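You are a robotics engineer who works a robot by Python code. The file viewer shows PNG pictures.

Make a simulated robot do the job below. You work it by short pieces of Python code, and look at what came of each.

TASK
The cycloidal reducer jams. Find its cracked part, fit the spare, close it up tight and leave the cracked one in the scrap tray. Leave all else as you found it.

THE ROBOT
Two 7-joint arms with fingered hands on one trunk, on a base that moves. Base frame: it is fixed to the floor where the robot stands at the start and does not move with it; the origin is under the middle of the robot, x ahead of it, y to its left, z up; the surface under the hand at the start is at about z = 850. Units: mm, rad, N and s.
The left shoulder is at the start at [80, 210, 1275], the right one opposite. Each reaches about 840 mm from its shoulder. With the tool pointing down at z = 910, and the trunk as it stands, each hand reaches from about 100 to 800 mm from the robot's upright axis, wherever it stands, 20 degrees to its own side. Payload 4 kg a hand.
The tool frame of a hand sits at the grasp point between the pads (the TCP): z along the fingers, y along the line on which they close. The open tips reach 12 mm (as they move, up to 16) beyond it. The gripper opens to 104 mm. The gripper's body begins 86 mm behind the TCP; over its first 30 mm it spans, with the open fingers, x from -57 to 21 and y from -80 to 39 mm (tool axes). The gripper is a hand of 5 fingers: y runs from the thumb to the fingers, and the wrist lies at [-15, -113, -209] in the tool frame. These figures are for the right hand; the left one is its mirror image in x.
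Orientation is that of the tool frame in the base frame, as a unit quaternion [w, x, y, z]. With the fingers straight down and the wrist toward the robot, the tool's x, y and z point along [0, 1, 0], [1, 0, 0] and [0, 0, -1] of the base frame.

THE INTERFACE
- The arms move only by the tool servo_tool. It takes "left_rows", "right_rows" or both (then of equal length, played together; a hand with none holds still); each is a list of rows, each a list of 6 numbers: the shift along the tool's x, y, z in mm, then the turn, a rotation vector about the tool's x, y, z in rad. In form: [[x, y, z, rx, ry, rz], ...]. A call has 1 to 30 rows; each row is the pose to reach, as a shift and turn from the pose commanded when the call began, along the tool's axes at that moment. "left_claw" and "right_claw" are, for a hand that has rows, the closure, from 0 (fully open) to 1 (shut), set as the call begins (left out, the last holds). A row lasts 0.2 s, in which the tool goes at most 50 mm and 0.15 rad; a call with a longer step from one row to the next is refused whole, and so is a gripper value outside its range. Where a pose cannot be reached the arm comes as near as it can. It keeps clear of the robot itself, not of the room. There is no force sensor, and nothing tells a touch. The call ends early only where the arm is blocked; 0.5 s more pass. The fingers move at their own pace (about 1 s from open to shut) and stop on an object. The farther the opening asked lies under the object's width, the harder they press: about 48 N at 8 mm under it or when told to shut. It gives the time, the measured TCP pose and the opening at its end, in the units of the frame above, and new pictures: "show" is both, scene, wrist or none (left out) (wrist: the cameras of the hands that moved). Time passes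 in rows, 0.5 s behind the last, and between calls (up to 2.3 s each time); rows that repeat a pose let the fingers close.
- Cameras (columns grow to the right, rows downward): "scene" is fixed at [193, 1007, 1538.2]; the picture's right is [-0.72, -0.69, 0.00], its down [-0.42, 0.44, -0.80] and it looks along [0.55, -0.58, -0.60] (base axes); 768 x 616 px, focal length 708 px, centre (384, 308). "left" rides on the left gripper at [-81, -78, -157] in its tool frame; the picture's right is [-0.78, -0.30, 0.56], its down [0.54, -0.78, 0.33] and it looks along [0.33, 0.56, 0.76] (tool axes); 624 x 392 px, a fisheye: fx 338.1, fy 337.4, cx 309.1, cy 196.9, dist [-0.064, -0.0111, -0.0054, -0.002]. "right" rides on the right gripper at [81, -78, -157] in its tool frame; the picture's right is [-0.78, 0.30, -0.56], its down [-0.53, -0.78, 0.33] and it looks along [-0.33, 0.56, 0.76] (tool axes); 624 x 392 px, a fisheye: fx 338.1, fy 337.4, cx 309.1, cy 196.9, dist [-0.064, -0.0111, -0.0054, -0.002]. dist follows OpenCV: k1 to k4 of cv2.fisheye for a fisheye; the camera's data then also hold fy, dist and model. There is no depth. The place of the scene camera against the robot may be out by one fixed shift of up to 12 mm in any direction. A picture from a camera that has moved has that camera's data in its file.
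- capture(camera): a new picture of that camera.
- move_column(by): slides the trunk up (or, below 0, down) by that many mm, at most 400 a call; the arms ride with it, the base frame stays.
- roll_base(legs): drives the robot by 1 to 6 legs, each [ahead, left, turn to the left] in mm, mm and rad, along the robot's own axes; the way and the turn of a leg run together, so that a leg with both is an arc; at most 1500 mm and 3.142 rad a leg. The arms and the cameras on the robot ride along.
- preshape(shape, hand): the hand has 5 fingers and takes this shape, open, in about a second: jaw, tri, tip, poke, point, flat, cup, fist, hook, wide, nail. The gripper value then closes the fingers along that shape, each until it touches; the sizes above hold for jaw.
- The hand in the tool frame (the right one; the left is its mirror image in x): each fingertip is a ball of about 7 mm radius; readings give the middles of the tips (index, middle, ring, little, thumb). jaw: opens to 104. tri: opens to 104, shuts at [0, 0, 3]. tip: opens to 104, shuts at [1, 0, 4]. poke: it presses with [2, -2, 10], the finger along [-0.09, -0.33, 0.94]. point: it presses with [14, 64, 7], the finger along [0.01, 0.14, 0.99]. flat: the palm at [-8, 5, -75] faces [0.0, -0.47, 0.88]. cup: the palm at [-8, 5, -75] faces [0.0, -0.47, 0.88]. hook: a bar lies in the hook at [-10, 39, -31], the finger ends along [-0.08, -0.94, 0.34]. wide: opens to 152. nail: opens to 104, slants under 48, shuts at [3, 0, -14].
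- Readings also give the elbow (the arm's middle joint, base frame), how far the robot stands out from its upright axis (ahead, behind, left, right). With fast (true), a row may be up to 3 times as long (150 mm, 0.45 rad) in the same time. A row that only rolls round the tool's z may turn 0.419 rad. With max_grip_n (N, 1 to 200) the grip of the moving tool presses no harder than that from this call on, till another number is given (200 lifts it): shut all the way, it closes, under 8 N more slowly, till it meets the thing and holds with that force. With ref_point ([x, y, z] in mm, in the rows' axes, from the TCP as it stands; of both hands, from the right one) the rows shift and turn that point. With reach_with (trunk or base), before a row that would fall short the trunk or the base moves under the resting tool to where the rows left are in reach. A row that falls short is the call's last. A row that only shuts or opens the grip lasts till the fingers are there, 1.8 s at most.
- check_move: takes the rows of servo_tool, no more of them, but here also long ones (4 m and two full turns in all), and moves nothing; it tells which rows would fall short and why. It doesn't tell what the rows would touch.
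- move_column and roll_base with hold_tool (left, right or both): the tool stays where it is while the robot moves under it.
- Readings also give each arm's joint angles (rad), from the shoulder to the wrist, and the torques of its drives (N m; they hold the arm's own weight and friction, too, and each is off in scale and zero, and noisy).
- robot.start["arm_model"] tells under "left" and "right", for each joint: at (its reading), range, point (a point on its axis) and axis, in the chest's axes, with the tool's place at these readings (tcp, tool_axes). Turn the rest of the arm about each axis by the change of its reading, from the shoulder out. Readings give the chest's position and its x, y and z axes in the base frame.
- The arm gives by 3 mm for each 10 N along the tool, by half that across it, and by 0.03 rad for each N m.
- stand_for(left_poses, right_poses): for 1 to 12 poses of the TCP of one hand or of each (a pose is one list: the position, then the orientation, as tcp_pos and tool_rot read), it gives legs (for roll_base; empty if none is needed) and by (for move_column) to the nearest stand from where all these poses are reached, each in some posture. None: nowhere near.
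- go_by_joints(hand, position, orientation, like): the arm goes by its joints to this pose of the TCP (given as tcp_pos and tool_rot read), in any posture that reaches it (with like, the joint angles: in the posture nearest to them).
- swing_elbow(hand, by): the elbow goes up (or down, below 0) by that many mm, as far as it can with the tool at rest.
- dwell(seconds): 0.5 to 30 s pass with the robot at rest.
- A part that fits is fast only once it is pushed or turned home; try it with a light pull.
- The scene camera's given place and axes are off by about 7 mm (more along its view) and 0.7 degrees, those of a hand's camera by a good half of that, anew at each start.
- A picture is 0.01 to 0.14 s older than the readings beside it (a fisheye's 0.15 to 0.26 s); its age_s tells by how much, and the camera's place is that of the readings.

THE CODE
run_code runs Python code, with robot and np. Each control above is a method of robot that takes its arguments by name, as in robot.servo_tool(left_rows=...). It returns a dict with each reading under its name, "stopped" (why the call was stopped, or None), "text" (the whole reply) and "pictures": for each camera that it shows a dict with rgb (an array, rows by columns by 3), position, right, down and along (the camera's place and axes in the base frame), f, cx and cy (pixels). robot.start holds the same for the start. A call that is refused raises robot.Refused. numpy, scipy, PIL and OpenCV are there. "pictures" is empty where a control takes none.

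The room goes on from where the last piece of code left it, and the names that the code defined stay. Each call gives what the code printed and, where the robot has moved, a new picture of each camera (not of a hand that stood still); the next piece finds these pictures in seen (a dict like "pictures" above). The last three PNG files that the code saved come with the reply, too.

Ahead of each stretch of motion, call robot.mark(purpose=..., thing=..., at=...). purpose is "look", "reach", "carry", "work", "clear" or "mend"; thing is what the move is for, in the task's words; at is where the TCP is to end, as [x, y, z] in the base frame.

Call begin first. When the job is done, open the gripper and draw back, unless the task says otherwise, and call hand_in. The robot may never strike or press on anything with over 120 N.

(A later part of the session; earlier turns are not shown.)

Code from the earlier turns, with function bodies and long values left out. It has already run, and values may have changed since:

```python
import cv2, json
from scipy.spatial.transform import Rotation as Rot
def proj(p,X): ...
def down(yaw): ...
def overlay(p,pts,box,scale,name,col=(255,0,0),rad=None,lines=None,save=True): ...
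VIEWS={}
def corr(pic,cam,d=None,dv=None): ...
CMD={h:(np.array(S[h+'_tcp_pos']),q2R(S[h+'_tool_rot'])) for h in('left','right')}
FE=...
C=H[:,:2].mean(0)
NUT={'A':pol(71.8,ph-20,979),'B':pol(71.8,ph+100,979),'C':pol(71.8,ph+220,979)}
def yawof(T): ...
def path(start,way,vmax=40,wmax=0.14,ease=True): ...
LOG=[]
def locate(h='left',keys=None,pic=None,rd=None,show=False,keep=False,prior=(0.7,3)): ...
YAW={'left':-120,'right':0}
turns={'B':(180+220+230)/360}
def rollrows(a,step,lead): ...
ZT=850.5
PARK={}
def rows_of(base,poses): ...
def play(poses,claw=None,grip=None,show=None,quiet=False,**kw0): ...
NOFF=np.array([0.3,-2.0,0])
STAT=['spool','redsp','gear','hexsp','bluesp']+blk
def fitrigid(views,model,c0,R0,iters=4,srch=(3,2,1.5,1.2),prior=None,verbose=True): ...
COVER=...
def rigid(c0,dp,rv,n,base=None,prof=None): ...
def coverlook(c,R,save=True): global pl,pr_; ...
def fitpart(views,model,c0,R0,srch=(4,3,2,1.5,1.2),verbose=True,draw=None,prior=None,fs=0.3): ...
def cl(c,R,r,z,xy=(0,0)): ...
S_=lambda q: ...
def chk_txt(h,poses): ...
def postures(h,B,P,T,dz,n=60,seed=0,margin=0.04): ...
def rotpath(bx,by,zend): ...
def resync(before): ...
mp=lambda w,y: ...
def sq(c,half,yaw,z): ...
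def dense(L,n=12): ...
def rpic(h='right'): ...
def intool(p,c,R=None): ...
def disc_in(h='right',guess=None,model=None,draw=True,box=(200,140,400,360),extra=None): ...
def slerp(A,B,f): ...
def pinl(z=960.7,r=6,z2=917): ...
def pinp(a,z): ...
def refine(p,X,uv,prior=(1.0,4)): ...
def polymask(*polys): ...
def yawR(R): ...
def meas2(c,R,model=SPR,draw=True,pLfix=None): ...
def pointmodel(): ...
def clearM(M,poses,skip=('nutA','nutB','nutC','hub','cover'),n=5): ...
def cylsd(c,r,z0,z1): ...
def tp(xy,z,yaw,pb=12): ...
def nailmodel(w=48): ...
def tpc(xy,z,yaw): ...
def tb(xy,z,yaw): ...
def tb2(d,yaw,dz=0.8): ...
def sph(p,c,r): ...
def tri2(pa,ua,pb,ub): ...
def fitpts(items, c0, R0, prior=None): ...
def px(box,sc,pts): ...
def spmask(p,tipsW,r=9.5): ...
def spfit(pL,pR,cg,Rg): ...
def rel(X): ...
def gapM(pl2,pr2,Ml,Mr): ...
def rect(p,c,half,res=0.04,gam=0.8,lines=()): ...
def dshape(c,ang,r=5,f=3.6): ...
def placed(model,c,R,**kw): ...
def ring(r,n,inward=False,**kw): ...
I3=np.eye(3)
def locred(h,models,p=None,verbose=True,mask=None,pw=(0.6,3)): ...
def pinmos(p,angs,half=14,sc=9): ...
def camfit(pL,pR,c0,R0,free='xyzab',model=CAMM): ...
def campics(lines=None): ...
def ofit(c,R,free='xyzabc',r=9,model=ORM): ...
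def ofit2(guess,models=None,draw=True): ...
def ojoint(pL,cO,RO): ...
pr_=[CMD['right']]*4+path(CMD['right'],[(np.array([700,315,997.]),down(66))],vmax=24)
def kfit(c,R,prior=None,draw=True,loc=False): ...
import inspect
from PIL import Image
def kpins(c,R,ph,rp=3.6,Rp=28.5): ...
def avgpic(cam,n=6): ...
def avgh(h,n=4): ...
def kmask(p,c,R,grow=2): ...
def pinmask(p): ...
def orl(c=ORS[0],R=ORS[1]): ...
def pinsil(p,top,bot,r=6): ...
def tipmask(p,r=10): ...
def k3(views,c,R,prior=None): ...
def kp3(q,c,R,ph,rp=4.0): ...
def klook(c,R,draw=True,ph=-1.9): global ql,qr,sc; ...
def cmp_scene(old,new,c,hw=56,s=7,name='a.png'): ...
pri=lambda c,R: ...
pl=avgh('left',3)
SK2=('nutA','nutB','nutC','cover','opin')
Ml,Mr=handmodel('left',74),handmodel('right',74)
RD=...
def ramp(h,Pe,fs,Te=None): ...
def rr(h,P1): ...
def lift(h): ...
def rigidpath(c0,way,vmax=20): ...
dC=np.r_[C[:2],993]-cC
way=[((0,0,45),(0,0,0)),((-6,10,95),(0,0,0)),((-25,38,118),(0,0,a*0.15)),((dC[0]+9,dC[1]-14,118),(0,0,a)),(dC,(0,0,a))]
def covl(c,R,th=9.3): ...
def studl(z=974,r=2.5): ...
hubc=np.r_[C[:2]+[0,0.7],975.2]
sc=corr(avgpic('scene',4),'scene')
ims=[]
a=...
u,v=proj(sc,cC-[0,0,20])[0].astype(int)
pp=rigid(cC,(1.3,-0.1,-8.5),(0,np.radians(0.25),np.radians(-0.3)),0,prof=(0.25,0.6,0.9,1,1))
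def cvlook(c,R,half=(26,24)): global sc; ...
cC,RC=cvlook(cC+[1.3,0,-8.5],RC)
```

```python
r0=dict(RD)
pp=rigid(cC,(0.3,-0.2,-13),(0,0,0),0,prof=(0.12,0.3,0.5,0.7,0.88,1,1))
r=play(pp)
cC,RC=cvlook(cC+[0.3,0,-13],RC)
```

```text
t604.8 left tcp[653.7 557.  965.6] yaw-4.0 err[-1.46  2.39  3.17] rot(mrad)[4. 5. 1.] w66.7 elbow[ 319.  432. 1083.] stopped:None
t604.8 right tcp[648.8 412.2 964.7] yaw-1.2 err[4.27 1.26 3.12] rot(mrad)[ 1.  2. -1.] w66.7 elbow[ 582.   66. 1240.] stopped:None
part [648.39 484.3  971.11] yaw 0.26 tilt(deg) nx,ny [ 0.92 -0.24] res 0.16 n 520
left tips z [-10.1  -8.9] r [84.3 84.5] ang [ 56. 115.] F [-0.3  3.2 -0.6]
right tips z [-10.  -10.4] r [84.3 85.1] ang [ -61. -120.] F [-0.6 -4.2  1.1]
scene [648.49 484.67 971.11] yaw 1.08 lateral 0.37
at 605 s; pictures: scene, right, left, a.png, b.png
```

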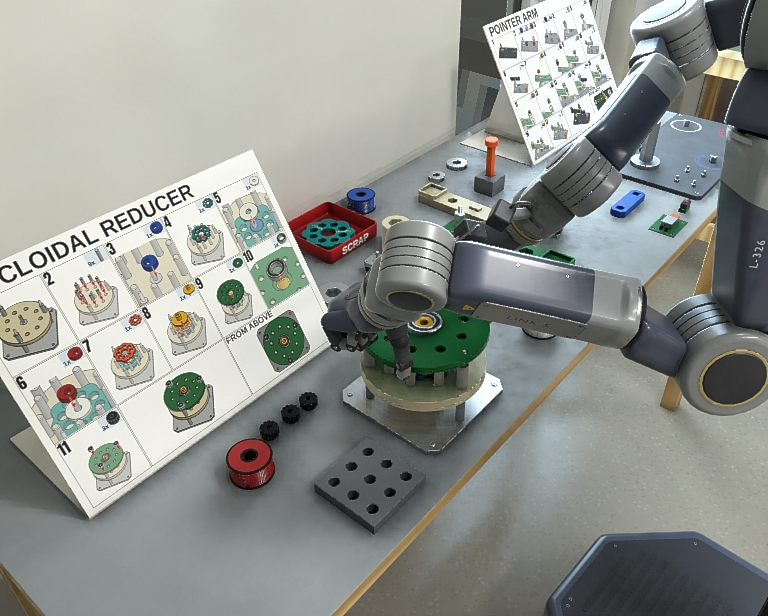

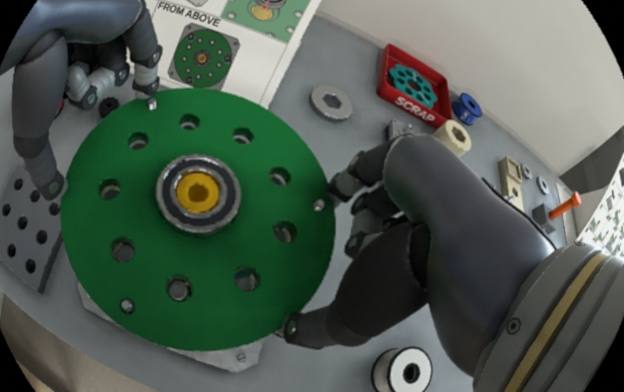

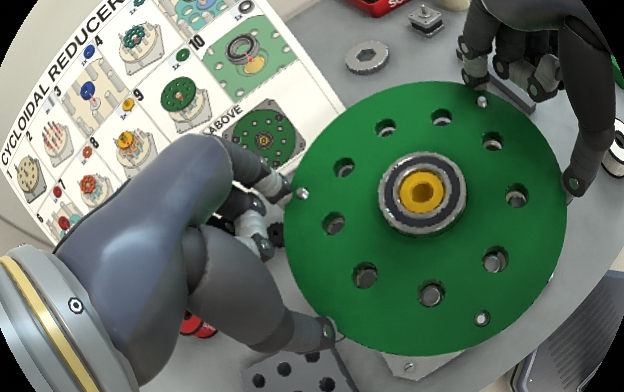

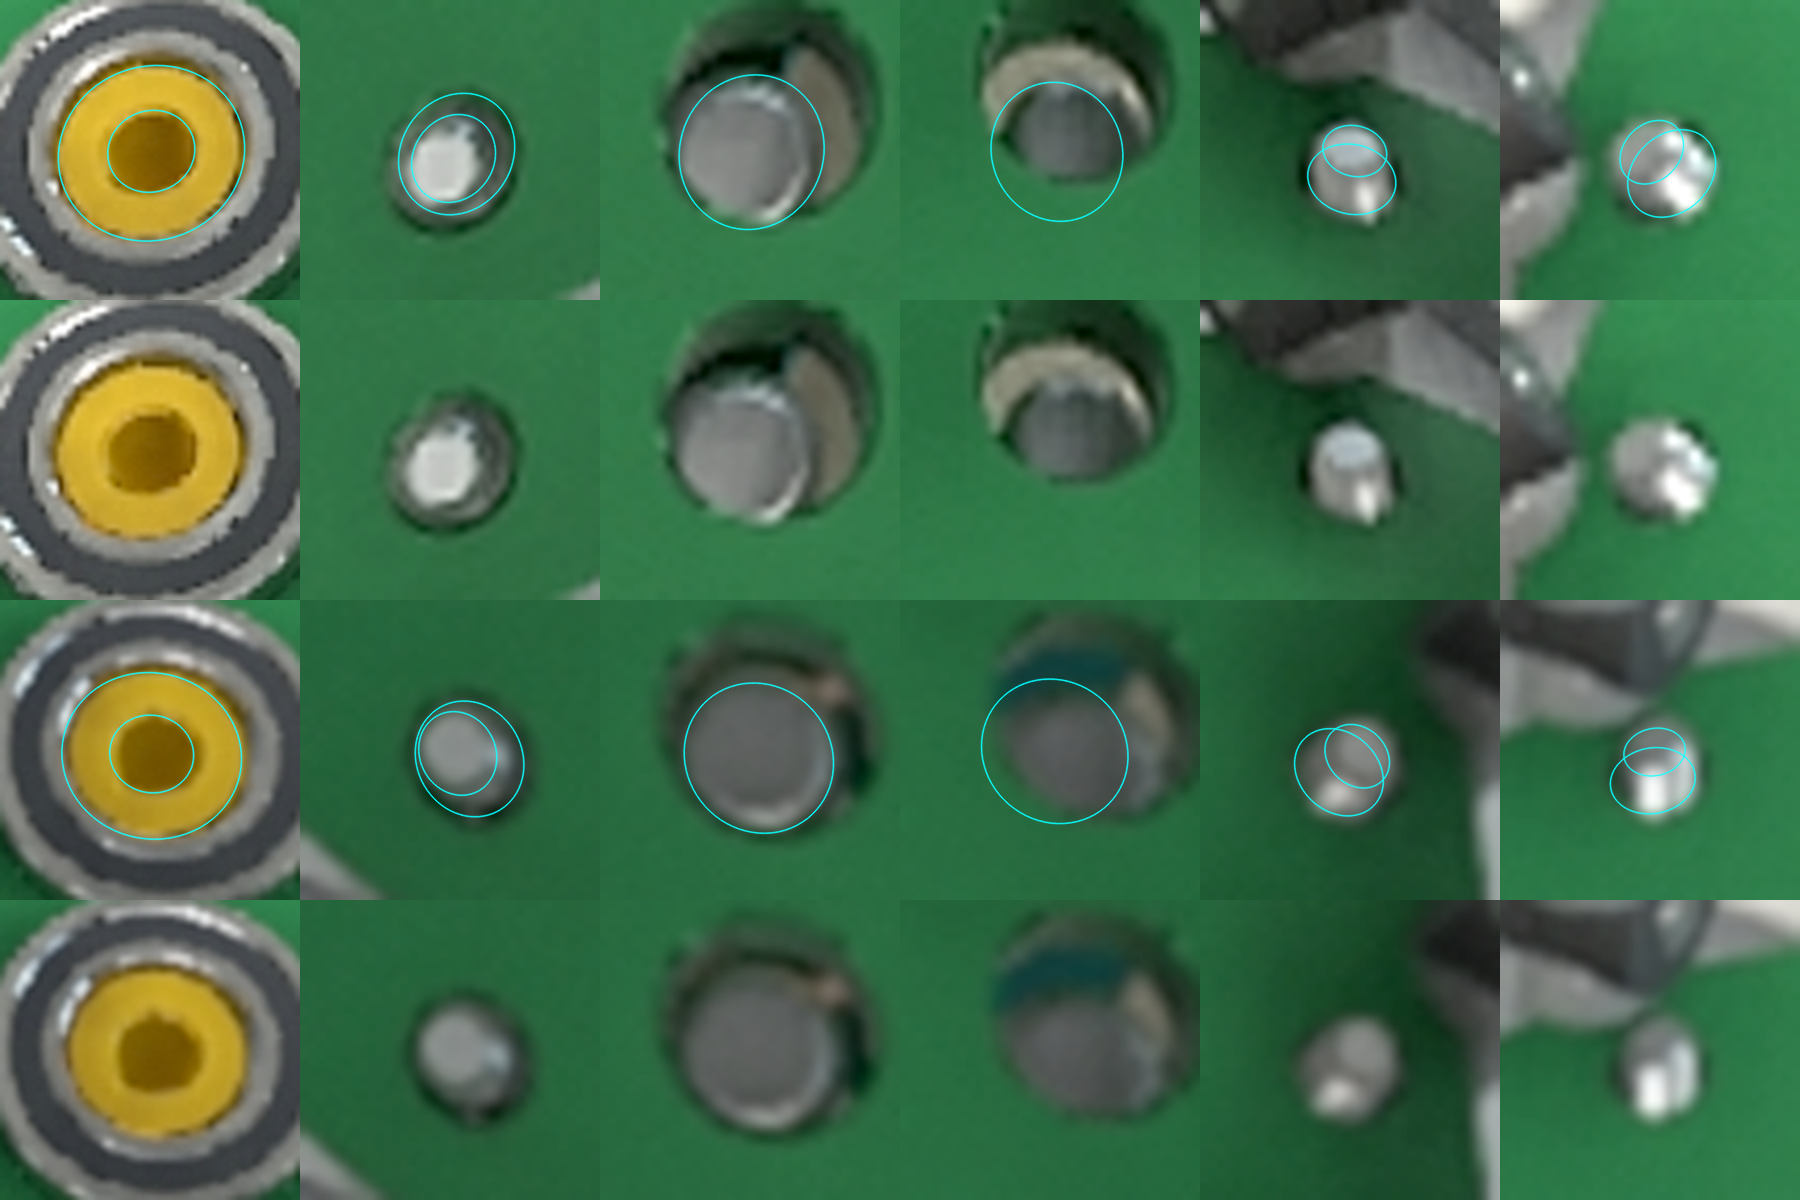

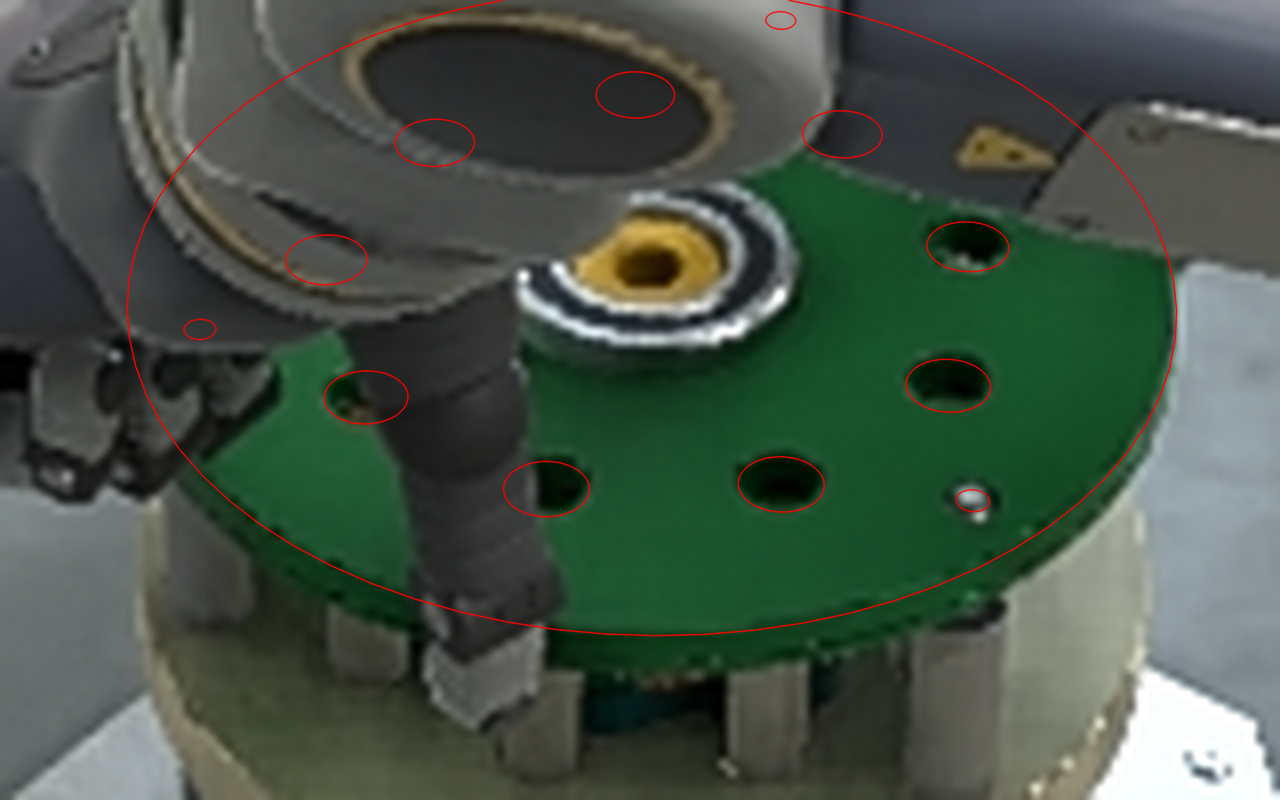

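```python
r0=dict(RD)
pp=rigid(cC,(0.0,-0.3,-10.5),(0,np.radians(-0.5),0),0,prof=(0.1,0.25,0.42,0.6,0.8,1,1))
r=play(pp)
cC,RC=cvlook(cC+[0,0,-8],RC)
```

```text
t606.7 left tcp[654.7 554.3 954.5] yaw-3.8 err[-0.53 -0.01  2.51] rot(mrad)[10.  1.  5.] w70.0 elbow[ 325.  422. 1083.] stopped:None
t606.7 right tcp[648.  412.4 954.7] yaw-1.0 err[3.39 1.76 3.66] rot(mrad)[4. 8. 1.] w71.2 elbow[ 580.   64. 1234.] stopped:None
part [648.34 483.45 962.4 ] yaw -0.14 tilt(deg) nx,ny [ 0.51 -0.25] res 0.09 n 515
left tips z [-11.3 -11.7] r [84.1 84.8] ang [ 56. 116.] F [-0.6  0.3 -0.3]
right tips z [-11.3 -11.8] r [83.4 84. ] ang [ -59. -121.] F [ 0.2 -0.  -2. ]
scene [648.39 484.   962.4 ] yaw 0.24 lateral -0.15
at 607 s; pictures: scene, right, left, a.png, b.png
```

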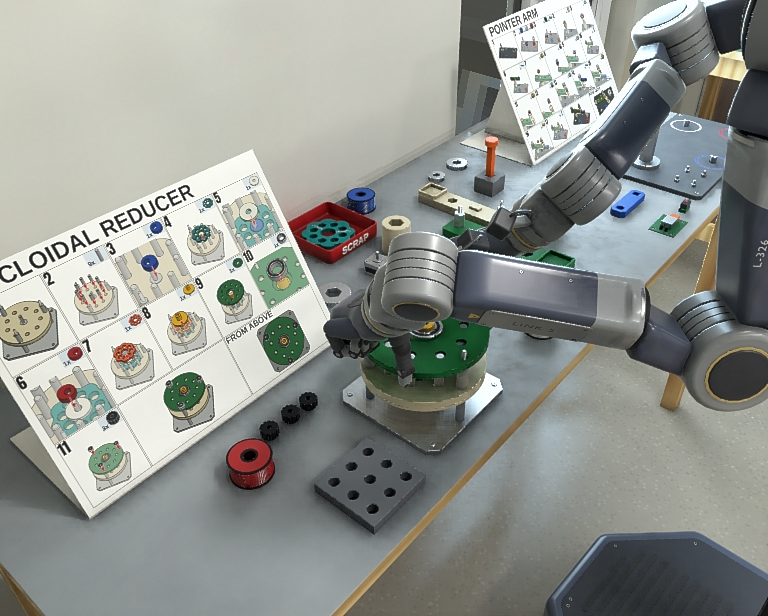

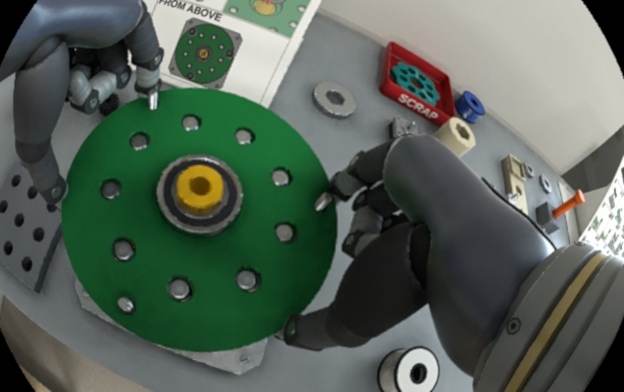

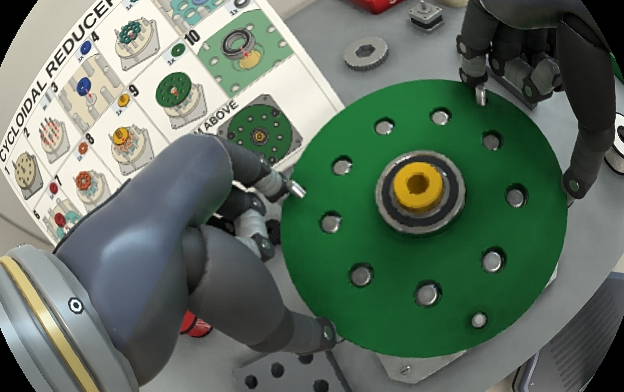

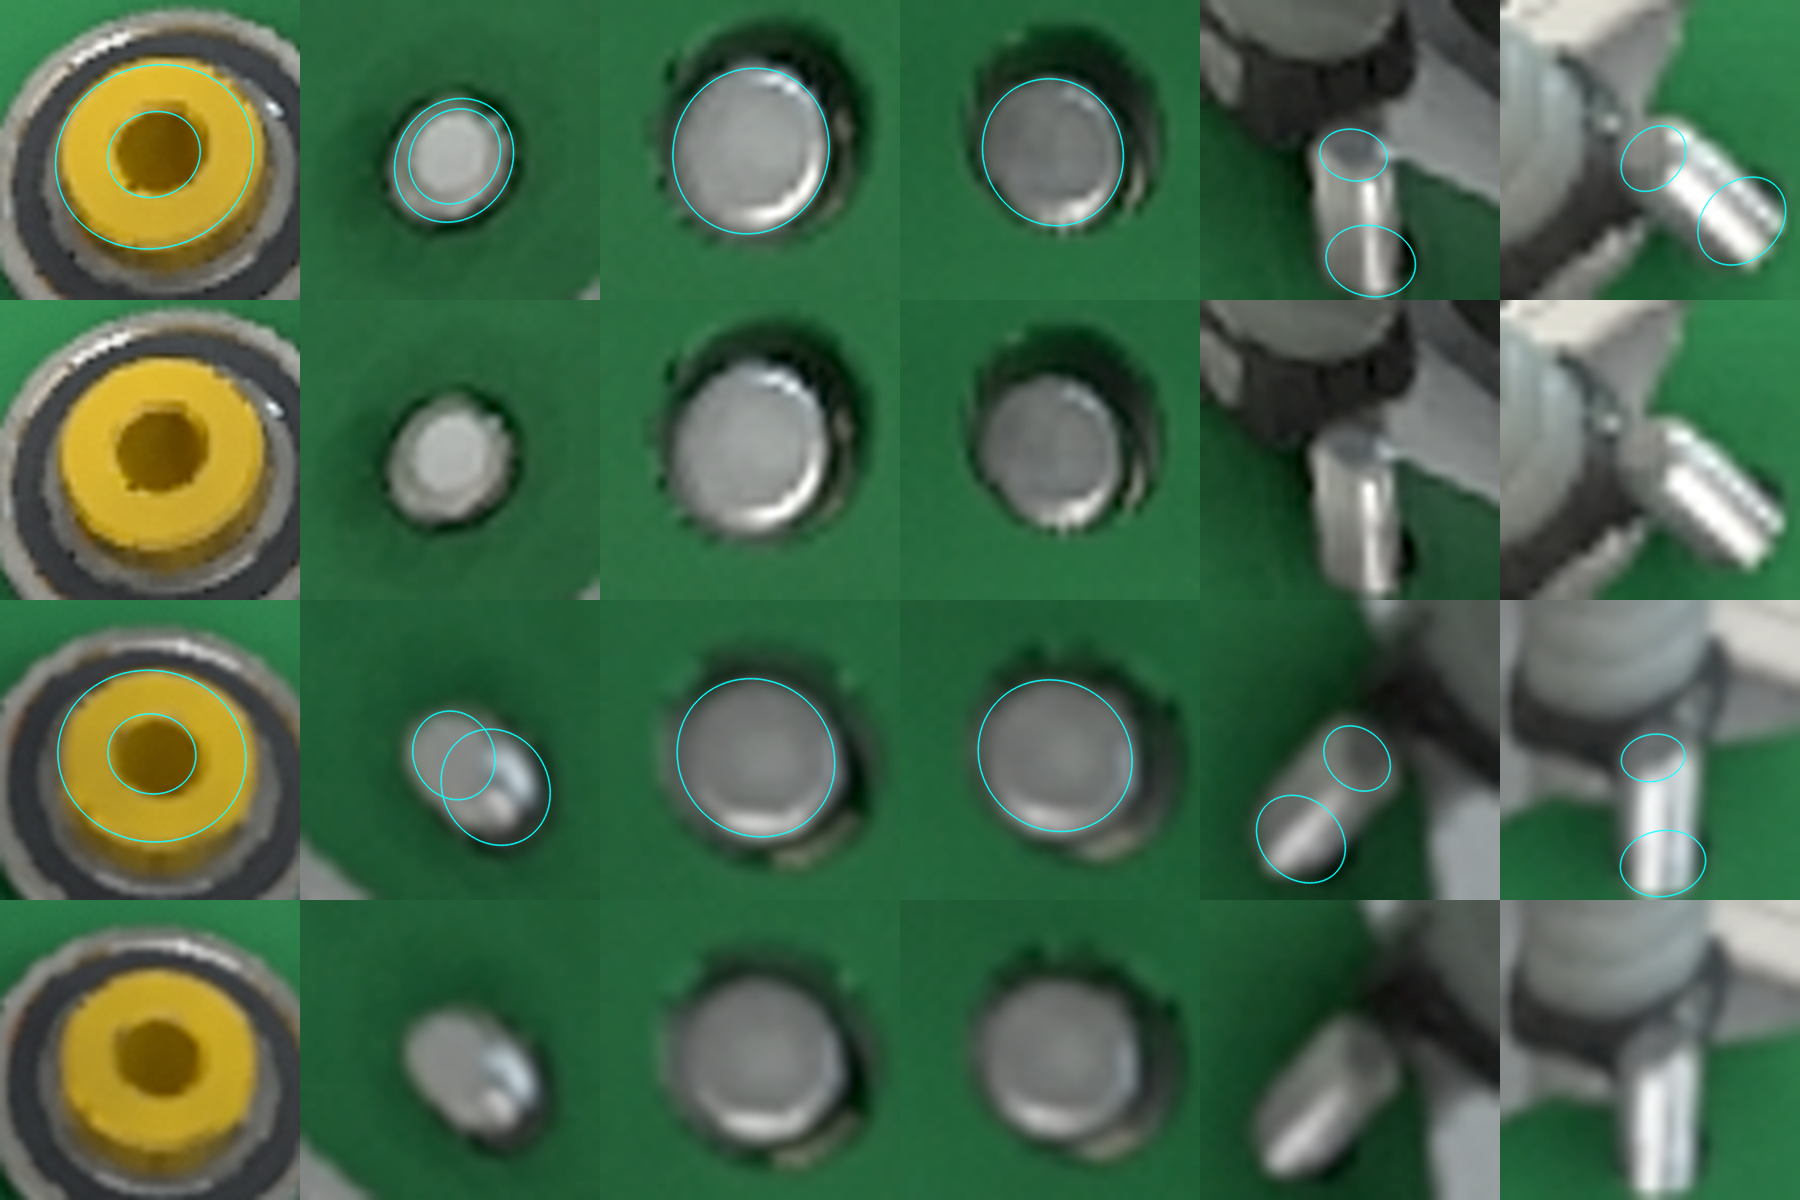

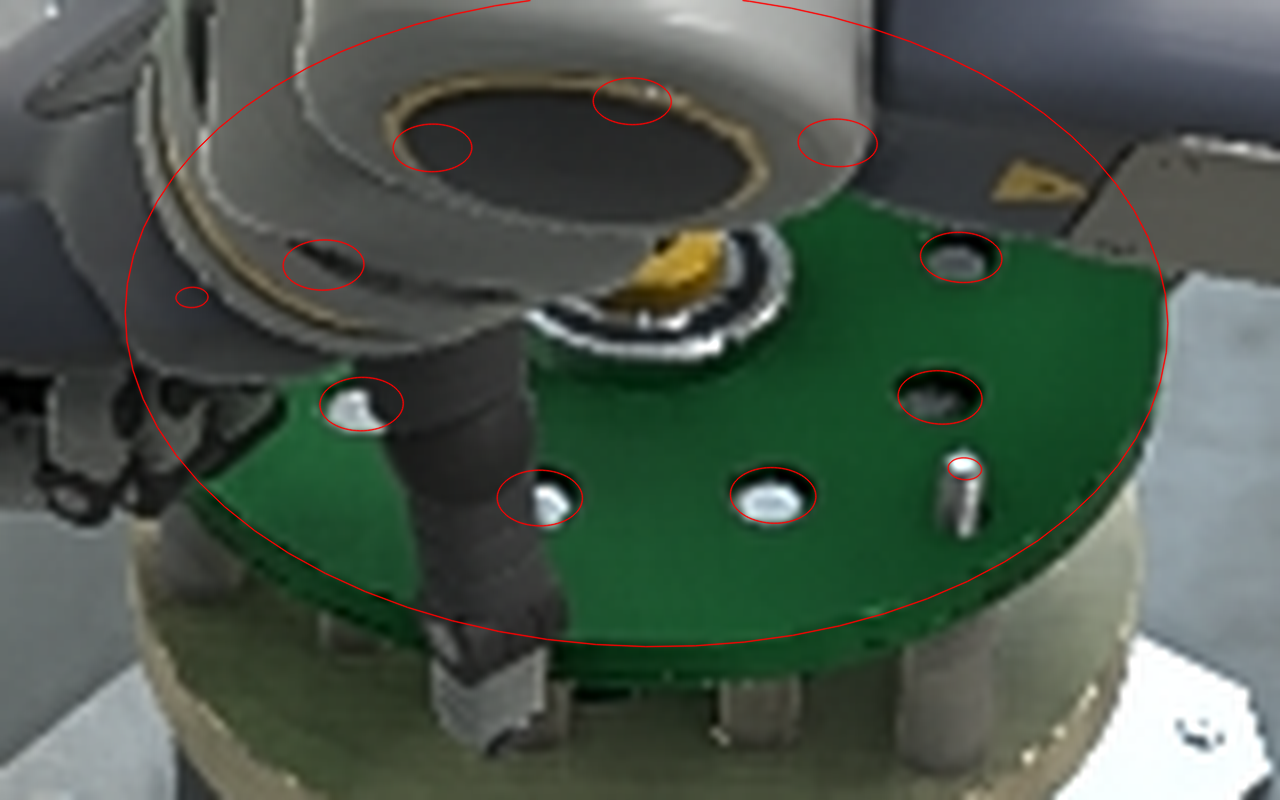

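```python
for i in list(range(0,34))+list(range(44,52))+list(range(66,74)):
    h,(P,T),r=LOG[i]
    print(i,h[0],r['t'],P.round(1),round(yawof(T)),'m',np.round(r[h+'_tcp_pos'],1),'w',r[h+'_width'],'tips',np.array(r[h+'_fingertips'])[[0,1,4]].tolist(),'tau',r[h+'_joint torques'][4:])
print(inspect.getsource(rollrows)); print(PARK,NOFF,turns,YAW); print(FE); print(STAT)
```

```text
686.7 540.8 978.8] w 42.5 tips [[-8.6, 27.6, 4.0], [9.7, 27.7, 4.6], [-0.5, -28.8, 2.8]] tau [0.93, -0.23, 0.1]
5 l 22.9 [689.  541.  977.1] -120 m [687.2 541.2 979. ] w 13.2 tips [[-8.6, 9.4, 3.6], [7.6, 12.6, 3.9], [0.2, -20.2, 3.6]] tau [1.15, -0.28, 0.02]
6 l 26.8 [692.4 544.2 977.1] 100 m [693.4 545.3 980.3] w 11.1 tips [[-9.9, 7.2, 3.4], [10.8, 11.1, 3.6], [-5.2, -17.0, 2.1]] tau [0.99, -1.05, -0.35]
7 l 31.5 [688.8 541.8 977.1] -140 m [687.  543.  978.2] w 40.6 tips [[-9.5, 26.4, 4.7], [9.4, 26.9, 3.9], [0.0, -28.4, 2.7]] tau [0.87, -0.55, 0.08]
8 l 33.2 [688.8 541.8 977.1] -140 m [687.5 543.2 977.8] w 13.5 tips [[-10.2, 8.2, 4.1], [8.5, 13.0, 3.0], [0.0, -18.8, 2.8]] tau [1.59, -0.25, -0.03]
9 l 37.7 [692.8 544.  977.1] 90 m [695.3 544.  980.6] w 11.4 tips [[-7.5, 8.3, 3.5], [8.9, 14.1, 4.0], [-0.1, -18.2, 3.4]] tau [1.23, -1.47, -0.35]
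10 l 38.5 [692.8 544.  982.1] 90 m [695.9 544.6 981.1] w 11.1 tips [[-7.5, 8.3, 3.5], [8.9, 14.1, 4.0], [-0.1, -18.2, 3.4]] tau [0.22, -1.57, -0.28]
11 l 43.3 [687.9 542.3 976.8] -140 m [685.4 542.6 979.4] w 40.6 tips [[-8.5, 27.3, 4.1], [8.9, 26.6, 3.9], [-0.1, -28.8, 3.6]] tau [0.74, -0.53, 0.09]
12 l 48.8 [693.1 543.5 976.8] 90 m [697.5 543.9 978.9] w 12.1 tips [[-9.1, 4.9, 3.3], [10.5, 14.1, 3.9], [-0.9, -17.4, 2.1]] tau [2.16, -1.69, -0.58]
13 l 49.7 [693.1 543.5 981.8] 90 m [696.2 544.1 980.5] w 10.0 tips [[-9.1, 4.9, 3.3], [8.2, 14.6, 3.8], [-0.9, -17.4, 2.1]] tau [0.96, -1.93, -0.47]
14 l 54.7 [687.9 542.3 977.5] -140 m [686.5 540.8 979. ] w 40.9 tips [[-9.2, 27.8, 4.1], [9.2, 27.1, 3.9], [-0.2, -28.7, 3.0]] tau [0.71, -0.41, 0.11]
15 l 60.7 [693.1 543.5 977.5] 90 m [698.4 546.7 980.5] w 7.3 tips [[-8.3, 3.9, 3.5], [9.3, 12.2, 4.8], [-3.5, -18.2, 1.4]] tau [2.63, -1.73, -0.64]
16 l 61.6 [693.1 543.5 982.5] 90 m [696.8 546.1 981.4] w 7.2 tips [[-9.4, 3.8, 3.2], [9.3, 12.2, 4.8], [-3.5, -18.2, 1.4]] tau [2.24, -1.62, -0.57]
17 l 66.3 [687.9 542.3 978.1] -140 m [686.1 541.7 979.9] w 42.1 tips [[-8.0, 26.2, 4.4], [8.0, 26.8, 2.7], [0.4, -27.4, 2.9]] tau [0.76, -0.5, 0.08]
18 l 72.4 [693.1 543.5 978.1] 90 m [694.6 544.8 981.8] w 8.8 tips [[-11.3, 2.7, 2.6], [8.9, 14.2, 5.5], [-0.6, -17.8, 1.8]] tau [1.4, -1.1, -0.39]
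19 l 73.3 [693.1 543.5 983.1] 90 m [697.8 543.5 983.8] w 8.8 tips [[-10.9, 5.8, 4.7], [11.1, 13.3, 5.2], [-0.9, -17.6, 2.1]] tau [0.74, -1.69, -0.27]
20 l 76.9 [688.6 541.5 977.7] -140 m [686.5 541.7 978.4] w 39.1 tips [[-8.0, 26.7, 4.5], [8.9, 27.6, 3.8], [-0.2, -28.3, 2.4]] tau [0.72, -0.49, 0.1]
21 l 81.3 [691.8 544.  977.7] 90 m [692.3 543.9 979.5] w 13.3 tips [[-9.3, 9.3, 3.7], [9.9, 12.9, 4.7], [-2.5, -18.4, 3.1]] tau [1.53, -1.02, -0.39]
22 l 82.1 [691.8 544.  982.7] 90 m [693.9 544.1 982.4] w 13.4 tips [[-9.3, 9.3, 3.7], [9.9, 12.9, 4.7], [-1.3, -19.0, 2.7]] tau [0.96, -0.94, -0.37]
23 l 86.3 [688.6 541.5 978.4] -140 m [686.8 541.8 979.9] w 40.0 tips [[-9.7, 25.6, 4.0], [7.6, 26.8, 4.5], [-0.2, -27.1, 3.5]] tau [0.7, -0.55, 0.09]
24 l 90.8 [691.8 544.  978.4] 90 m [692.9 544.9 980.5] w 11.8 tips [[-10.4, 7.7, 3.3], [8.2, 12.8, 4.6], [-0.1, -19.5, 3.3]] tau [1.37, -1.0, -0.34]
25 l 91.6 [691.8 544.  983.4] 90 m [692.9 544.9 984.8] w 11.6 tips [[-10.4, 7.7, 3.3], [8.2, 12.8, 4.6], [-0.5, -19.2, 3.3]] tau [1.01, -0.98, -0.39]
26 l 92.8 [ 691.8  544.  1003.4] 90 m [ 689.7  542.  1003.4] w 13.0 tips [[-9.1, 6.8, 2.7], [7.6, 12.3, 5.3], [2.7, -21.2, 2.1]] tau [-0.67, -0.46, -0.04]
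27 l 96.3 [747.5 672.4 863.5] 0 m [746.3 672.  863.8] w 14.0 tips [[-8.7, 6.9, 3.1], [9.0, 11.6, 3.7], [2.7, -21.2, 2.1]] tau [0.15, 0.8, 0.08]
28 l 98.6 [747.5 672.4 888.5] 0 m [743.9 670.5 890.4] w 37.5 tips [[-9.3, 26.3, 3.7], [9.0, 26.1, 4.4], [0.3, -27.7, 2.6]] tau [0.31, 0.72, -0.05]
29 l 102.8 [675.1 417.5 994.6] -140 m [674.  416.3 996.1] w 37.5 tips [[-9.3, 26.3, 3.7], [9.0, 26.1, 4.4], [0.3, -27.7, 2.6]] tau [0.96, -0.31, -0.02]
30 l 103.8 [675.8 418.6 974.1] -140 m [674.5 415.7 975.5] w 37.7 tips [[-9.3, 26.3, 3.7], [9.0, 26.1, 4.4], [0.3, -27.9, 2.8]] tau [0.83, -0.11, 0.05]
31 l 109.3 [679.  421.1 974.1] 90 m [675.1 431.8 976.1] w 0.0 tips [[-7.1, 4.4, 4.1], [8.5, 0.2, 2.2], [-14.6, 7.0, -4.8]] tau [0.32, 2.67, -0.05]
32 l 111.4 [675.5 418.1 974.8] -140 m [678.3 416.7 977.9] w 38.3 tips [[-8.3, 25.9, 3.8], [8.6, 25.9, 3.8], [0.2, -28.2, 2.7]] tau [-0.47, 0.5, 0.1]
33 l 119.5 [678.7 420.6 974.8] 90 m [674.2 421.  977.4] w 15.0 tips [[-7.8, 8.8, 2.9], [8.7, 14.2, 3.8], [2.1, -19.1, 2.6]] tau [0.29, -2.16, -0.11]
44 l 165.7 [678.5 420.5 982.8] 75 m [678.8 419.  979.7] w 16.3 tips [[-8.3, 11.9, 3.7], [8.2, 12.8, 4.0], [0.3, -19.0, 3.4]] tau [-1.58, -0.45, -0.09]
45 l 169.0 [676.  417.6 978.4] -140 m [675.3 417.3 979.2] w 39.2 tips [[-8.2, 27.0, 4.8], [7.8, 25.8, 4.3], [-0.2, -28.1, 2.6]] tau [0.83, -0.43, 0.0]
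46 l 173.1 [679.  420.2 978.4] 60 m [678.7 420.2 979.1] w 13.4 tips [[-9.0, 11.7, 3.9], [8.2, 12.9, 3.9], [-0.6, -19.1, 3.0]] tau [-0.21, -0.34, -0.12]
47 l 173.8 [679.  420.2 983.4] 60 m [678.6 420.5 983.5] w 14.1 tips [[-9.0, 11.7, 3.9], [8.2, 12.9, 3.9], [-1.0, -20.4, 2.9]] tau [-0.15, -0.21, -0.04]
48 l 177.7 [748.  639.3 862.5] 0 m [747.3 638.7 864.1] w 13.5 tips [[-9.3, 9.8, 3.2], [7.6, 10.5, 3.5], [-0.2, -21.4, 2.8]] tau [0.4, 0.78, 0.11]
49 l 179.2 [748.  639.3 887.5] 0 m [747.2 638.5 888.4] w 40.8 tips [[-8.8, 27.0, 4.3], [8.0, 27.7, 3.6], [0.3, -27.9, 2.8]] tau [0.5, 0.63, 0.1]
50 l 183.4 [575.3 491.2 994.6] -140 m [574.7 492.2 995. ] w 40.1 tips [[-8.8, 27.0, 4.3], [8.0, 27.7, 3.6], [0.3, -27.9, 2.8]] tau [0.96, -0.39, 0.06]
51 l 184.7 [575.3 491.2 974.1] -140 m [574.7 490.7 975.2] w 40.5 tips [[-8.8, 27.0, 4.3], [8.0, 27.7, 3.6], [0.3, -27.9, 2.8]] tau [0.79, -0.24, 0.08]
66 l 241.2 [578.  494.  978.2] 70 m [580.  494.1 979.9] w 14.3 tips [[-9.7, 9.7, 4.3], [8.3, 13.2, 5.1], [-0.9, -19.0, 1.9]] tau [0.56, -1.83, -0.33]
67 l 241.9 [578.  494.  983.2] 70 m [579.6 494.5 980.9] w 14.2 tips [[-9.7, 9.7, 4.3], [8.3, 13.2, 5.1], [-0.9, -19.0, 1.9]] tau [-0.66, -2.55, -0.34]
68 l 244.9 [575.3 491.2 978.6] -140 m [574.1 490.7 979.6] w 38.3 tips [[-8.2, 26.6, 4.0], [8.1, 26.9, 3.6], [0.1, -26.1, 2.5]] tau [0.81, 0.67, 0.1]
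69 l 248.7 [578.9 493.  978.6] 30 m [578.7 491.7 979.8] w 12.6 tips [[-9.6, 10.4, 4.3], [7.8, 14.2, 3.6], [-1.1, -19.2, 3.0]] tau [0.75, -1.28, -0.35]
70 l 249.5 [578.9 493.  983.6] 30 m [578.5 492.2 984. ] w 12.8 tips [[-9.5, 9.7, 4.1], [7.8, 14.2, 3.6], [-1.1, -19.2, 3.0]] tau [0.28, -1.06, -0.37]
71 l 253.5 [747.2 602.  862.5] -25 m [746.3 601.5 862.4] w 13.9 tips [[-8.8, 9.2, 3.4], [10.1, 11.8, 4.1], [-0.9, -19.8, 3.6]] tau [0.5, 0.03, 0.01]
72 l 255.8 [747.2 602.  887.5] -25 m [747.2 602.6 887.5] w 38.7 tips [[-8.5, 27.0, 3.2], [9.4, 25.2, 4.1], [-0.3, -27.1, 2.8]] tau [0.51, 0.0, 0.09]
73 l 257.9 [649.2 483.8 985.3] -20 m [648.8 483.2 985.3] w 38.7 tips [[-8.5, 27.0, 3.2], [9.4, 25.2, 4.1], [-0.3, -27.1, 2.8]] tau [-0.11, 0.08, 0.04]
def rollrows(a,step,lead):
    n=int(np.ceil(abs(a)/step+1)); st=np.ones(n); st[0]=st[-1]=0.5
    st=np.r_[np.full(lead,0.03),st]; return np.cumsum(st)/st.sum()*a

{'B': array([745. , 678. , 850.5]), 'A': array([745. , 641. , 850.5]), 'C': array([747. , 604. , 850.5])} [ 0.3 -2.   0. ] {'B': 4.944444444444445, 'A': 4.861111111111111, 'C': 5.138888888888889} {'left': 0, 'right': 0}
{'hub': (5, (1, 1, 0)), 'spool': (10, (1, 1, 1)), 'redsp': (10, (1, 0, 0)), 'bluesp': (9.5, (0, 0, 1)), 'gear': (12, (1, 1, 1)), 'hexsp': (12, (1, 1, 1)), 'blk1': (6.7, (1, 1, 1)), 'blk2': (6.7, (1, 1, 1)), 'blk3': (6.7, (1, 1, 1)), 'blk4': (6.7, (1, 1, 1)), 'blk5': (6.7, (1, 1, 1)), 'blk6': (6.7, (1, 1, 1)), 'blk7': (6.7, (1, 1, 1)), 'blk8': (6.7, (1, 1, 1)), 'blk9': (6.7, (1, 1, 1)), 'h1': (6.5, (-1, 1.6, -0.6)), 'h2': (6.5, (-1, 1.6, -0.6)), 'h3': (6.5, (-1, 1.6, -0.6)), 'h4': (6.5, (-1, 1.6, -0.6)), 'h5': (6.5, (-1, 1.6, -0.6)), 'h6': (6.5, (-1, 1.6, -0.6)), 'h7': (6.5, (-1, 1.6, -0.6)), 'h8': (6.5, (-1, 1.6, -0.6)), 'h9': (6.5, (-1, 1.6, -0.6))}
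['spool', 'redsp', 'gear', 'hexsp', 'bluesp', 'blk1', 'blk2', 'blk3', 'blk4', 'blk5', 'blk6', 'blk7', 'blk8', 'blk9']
at 607 s; pictures: none, as the robot has not moved
```

```python
Pl,Tl=CMD['left']; Pr,Tr=CMD['right']
L=[(Pl+d,Tl) for d in np.array([(0,3,-0.5),(0,8,-0.8),(0,14,0),(0,18,8),(2,21,24),(8,25,42),(16,29,52),(20,31,55)],float)]
Rr=[(Pr+d,Tr) for d in np.array([(0,-3,-0.5),(0,-8,-0.8),(0,-14,0),(0,-18,8),(2,-24,24)],float)]
PRW=np.array([745,135,1005.]); TRW=down(50)
Rr+=path(Rr[-1],[(Pr+[15,-70,55],slerp(Tr,TRW,0.15)),(PRW,TRW)],vmax=40)
Tl2=slerp(Tl,down(-25),0.6)
L=L[:5]+path(L[4],[(Pl+[6,24,45],Tl),(np.array([690,595,1002.]),Tl2)],vmax=20)
n=max(len(L),len(Rr)); print(len(L),len(Rr))
SK3=('nutA','nutB','nutC','pcover','pbear')
print(clearM(Ml,L[3:],SK3),clearM(Mr,Rr[3:],SK3))
print(robot.check_move(left_rows=rows_of(CMD['left'],L+[L[-1]]*(n-len(L))),right_rows=rows_of(CMD['right'],Rr+[Rr[-1]]*(n-len(Rr))))['text'])
for i in list(range(34,44))+list(range(52,58)):
    h,(P,T),r=LOG[i]
    print(i,h[0],r['t'],P.round(1),round(yawof(T)),'m',np.round(r[h+'_tcp_pos'],1),'w',r[h+'_width'],'tips',np.array(r[h+'_fingertips'])[[0,1,4]].tolist(),'tau',r[h+'_joint torques'][4:])
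```

```text
9 13
[('postB', (12.5, [-1.0, 44.0, 4.0])), ('pins', (30.7, [0.0, -45.0, 3.0])), ('cream', (31.8, [0.0, -45.0, 3.0])), ('postC', (73.0, [0.0, -45.0, 3.0])), ('hub', (76.2, [0.0, -45.0, 3.0]))] [('postA', (13.5, [1.0, 44.0, 4.0])), ('cream', (32.7, [-0.0, -45.0, 3.0])), ('pins', (36.0, [-0.0, -45.0, 3.0])), ('hub', (80.0, [1.0, 44.0, 4.0])), ('postC', (84.1, [-0.0, -45.0, 3.0]))]
every row is in reach
left fingertips at the last pose, as now bent (base frame): [[730.0, 582.0, 1001.0], [688.0, 607.0, 1054.0], [691.0, 623.0, 1062.0], [692.0, 634.0, 1068.0], [648.0, 607.0, 1002.0]]
right fingertips at the last pose, as now bent (base frame): [[777.0, 169.0, 1003.0], [753.0, 128.0, 1056.0], [763.0, 115.0, 1064.0], [771.0, 107.0, 1071.0], [722.0, 101.0, 1004.0]]
34 l 123.4 [675.5 418.1 975.4] -140 m [677.1 416.8 976.7] w 39.6 tips [[-7.4, 26.3, 3.1], [9.4, 26.4, 3.8], [0.3, -27.9, 3.6]] tau [1.01, 0.25, 0.11]
35 l 127.6 [678.7 420.6 975.4] 90 m [674.8 421.5 977.3] w 17.5 tips [[-8.7, 10.8, 3.1], [8.3, 14.3, 4.2], [1.0, -19.1, 3.3]] tau [0.32, -1.95, 0.01]
36 l 138.1 [675.5 418.1 976.1] -140 m [674.8 418.4 977.1] w 46.3 tips [[-8.1, 30.0, 4.2], [8.1, 31.4, 3.8], [0.2, -30.4, 3.0]] tau [0.81, -0.29, -0.04]
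37 l 142.1 [678.  421.  976.1] 75 m [679.8 419.5 977.6] w 15.7 tips [[-9.0, 11.1, 3.9], [8.0, 14.5, 4.6], [-0.4, -18.6, 1.6]] tau [-2.0, -0.28, -0.11]
38 l 145.4 [676.  417.6 976.7] -140 m [674.8 418.8 977.2] w 39.0 tips [[-9.4, 25.6, 4.1], [9.6, 26.6, 4.2], [-0.7, -26.8, 3.1]] tau [0.87, -0.4, -0.01]
39 l 149.4 [678.5 420.5 976.7] 75 m [679.1 421.1 977.7] w 16.2 tips [[-8.7, 10.6, 3.5], [8.5, 12.9, 3.8], [-0.3, -19.1, 3.0]] tau [-0.64, -1.43, -0.25]
40 l 153.2 [676.  417.6 977.3] -140 m [673.9 417.8 978.1] w 39.2 tips [[-8.7, 26.5, 4.5], [8.6, 27.1, 4.5], [0.6, -27.6, 2.5]] tau [0.91, -0.34, 0.1]
41 l 157.3 [678.5 420.5 977.3] 75 m [679.5 420.5 978.1] w 14.9 tips [[-9.8, 11.1, 3.8], [7.6, 13.1, 4.2], [-1.5, -20.4, 3.0]] tau [-0.04, -1.02, -0.19]
42 l 160.5 [676.  417.6 977.8] -140 m [674.4 415.7 979.5] w 39.3 tips [[-9.1, 27.7, 3.4], [8.8, 25.6, 3.6], [0.0, -27.5, 3.2]] tau [0.85, -0.4, 0.0]
43 l 164.9 [678.5 420.5 977.8] 75 m [677.8 420.9 978.3] w 16.2 tips [[-8.3, 11.9, 3.7], [9.1, 13.0, 4.5], [0.1, -19.5, 1.7]] tau [0.12, -0.49, -0.1]
52 l 189.4 [578.  494.  974.1] 70 m [577.9 493.  975.7] w 12.9 tips [[-8.0, 13.1, 3.8], [8.6, 12.5, 2.8], [-1.1, -17.3, 3.1]] tau [0.0, -0.11, 0.02]
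53 l 192.5 [575.3 491.2 974.7] -140 m [573.2 491.7 975.4] w 39.6 tips [[-8.1, 26.0, 4.3], [7.5, 25.9, 2.4], [-0.1, -28.2, 3.2]] tau [0.91, 0.66, -0.02]
54 l 196.9 [578.  494.  974.7] 70 m [577.2 494.5 975. ] w 15.4 tips [[-9.0, 10.8, 3.7], [7.9, 11.2, 3.9], [-0.9, -19.4, 2.1]] tau [0.95, -1.14, -0.35]
55 l 200.0 [575.3 491.2 975.3] -140 m [573.9 492.  976. ] w 38.8 tips [[-9.3, 27.2, 4.1], [9.4, 25.9, 4.4], [0.3, -26.6, 3.2]] tau [0.92, 0.56, 0.11]
56 l 204.3 [578.  494.  975.3] 70 m [580.6 494.8 976.7] w 13.3 tips [[-8.8, 9.2, 3.2], [8.4, 13.3, 4.1], [-1.6, -19.2, 3.2]] tau [0.87, -2.38, -0.52]
57 l 207.4 [575.3 491.2 975.9] -140 m [573.3 491.1 978.4] w 38.8 tips [[-8.9, 25.2, 4.4], [8.3, 26.2, 3.4], [0.2, -26.9, 2.6]] tau [0.88, 0.53, 0.1]
at 607 s; pictures: scene
```

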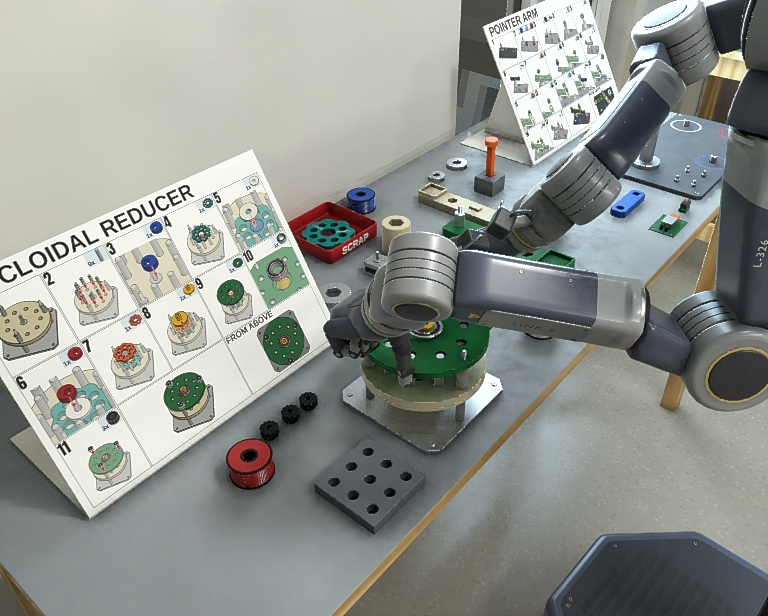

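```python
robot.mark(purpose='clear',thing='green cover',at=list(L[-1][0]))
L2=L[:5]+path(L[4],[(Pl+[6,24,45],Tl),(np.array([700,600,1002.]),Tl2)],vmax=13.5); print(len(L2))
r=play({'left':L2,'right':Rr})
robot.mark(purpose='reach',thing='first nut',at=[745,602,863])
RD=robot.preshape(shape='tri',hand='left'); print(RD['stopped'],RD['left_width'])
pl=locate('left',keys=STAT,show=True); pr_=locate('right',keys=STAT,show=True); sc=corr(avgpic('scene',4),'scene')
cC,RC=fitrigid([pl,pr_,sc],COVER,cC,RC)
s0=VIEWS['s0']; print(type(s0), [type(x) for x in s0] if isinstance(s0,tuple) else s0.keys())
```

```text
11
t610.7 left tcp[ 700.6  597.2 1005.1] yaw-16.6 err[ 0.6 -2.8  3.1] rot(mrad)[-0.  5.  1.] w72.4 elbow[ 348.  522. 1115.] stopped:None
t610.7 right tcp[ 749.7  136.9 1006.2] yaw49.8 err[4.7 1.9 1.2] rot(mrad)[ 7.  2. -4.] w74.1 elbow[ 604. -180. 1408.] stopped:None
None 92.7
loc 3 feat, res 0.12 dv [ 0.4 -1.7  0.2  2.7  0.3  0.9] tcp [ 699.13  598.06 1004.85] yaw -16.5 z [-0.02 -0.07 -1.  ]
loc 3 feat, res 0.33 dv [ 0.5  0.8  0.2 -2.2 -0.  -2.1] tcp [ 749.67  136.61 1005.54] yaw 49.8 z [-0.    0.01 -1.  ]
part [648.57 483.57 962.29] yaw 0.01 tilt(deg) nx,ny [0.17 0.09] res 0.10 n 512
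<class 'dict'> dict_keys(['pic', 'cam', 'rd', 'tcp'])
at 612 s; pictures: scene, right, left
```

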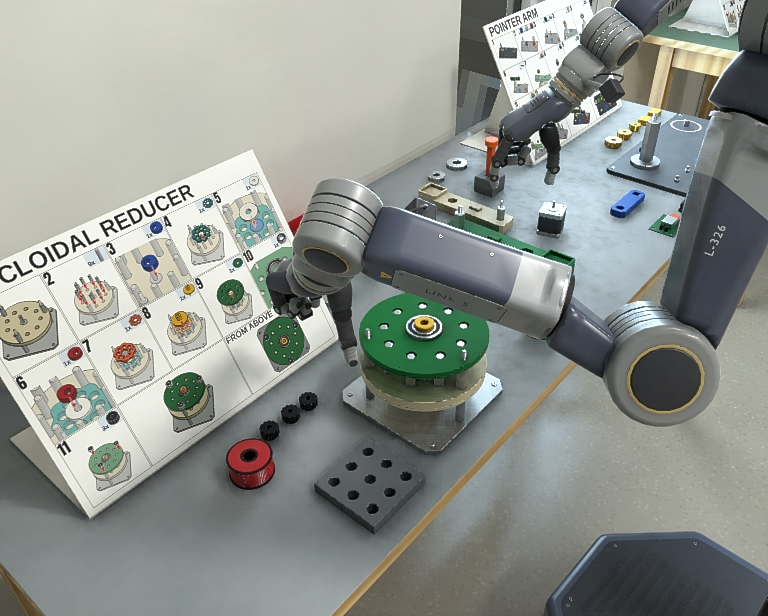

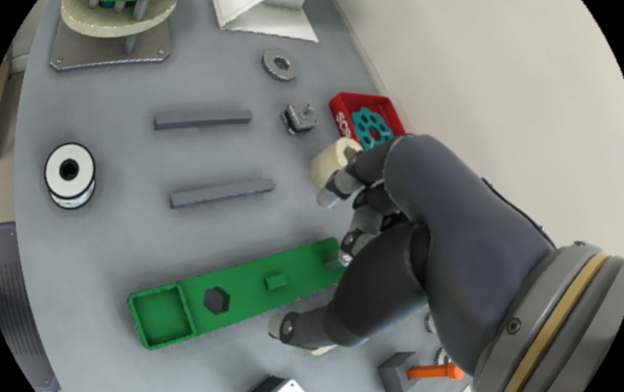

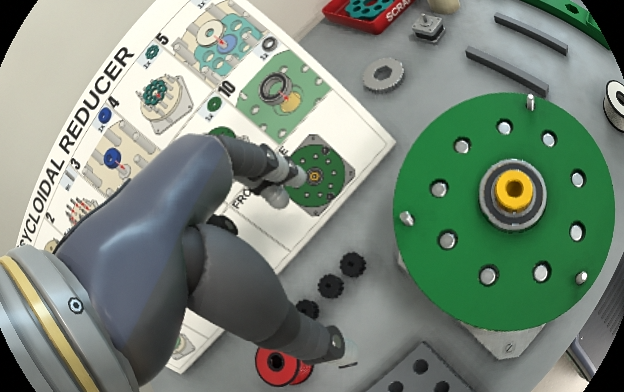

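```python
s0=dict(sc,rgb=VIEWS['s0']['pic']['rgb'])
cmp_scene(s0,sc,np.r_[C[:2],960],hw=75,s=4,name='a.png')
NH=15.8
def nutl(xy,ztop,r=11): 
    c=np.r_[xy[:2],ztop]; return [cl(c,I3,r,0),cl(c,I3,r,-NH),cl(c,I3,3,0)]
def nutfit(views,xy,ztop,verbose=True,fixz=True):
    M=[{'z':0,'r':11,'h':NH,'w':(1,1,1),'sign':1,'gmin':1.0}]
    return fitpart(views,M,np.r_[xy[:2],ztop],I3,srch=(5,3,2.5),verbose=verbose,fs=0.6,prior=lambda c,R:np.r_[R[:2,2]*500,(c[2]-ztop)*(5 if fixz else 0.02)])[0]
NP={}
for k in 'CAB':
    vs=[sc]+([pl] if k!='B' else [])
    NP[k]=nutfit(vs,PARK[k]+[-2,-1,0],ZT+NH)
Lx=sum([nutl(NP[k],ZT+NH) for k in NP],[])
u,v=proj(pl,NP['A'])[0].astype(int); a=overlay(pl,None,(u-50,v-50,u+50,v+50),8,'x',lines=Lx,save=False)
u,v=proj(sc,NP['A'])[0].astype(int); b=overlay(sc,None,(u-40,v-40,u+40,v+40),10,'x',lines=Lx,save=False)
im=np.hstack([a,b]); Image.fromarray((255*(im/255.)**0.6).astype(np.uint8)).save('b.png')
```

```text
part [744.9  607.06 866.33] yaw 0.01 tilt(deg) nx,ny [0. 0.] res 0.29 n 75
part [744.1  638.81 866.34] yaw -0.00 tilt(deg) nx,ny [-0. -0.] res 0.36 n 75
part [741.73 675.75 866.3 ] yaw 0.00 tilt(deg) nx,ny [ 0. -0.] res 0.19 n 42
at 612 s; pictures: a.png, b.png
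```

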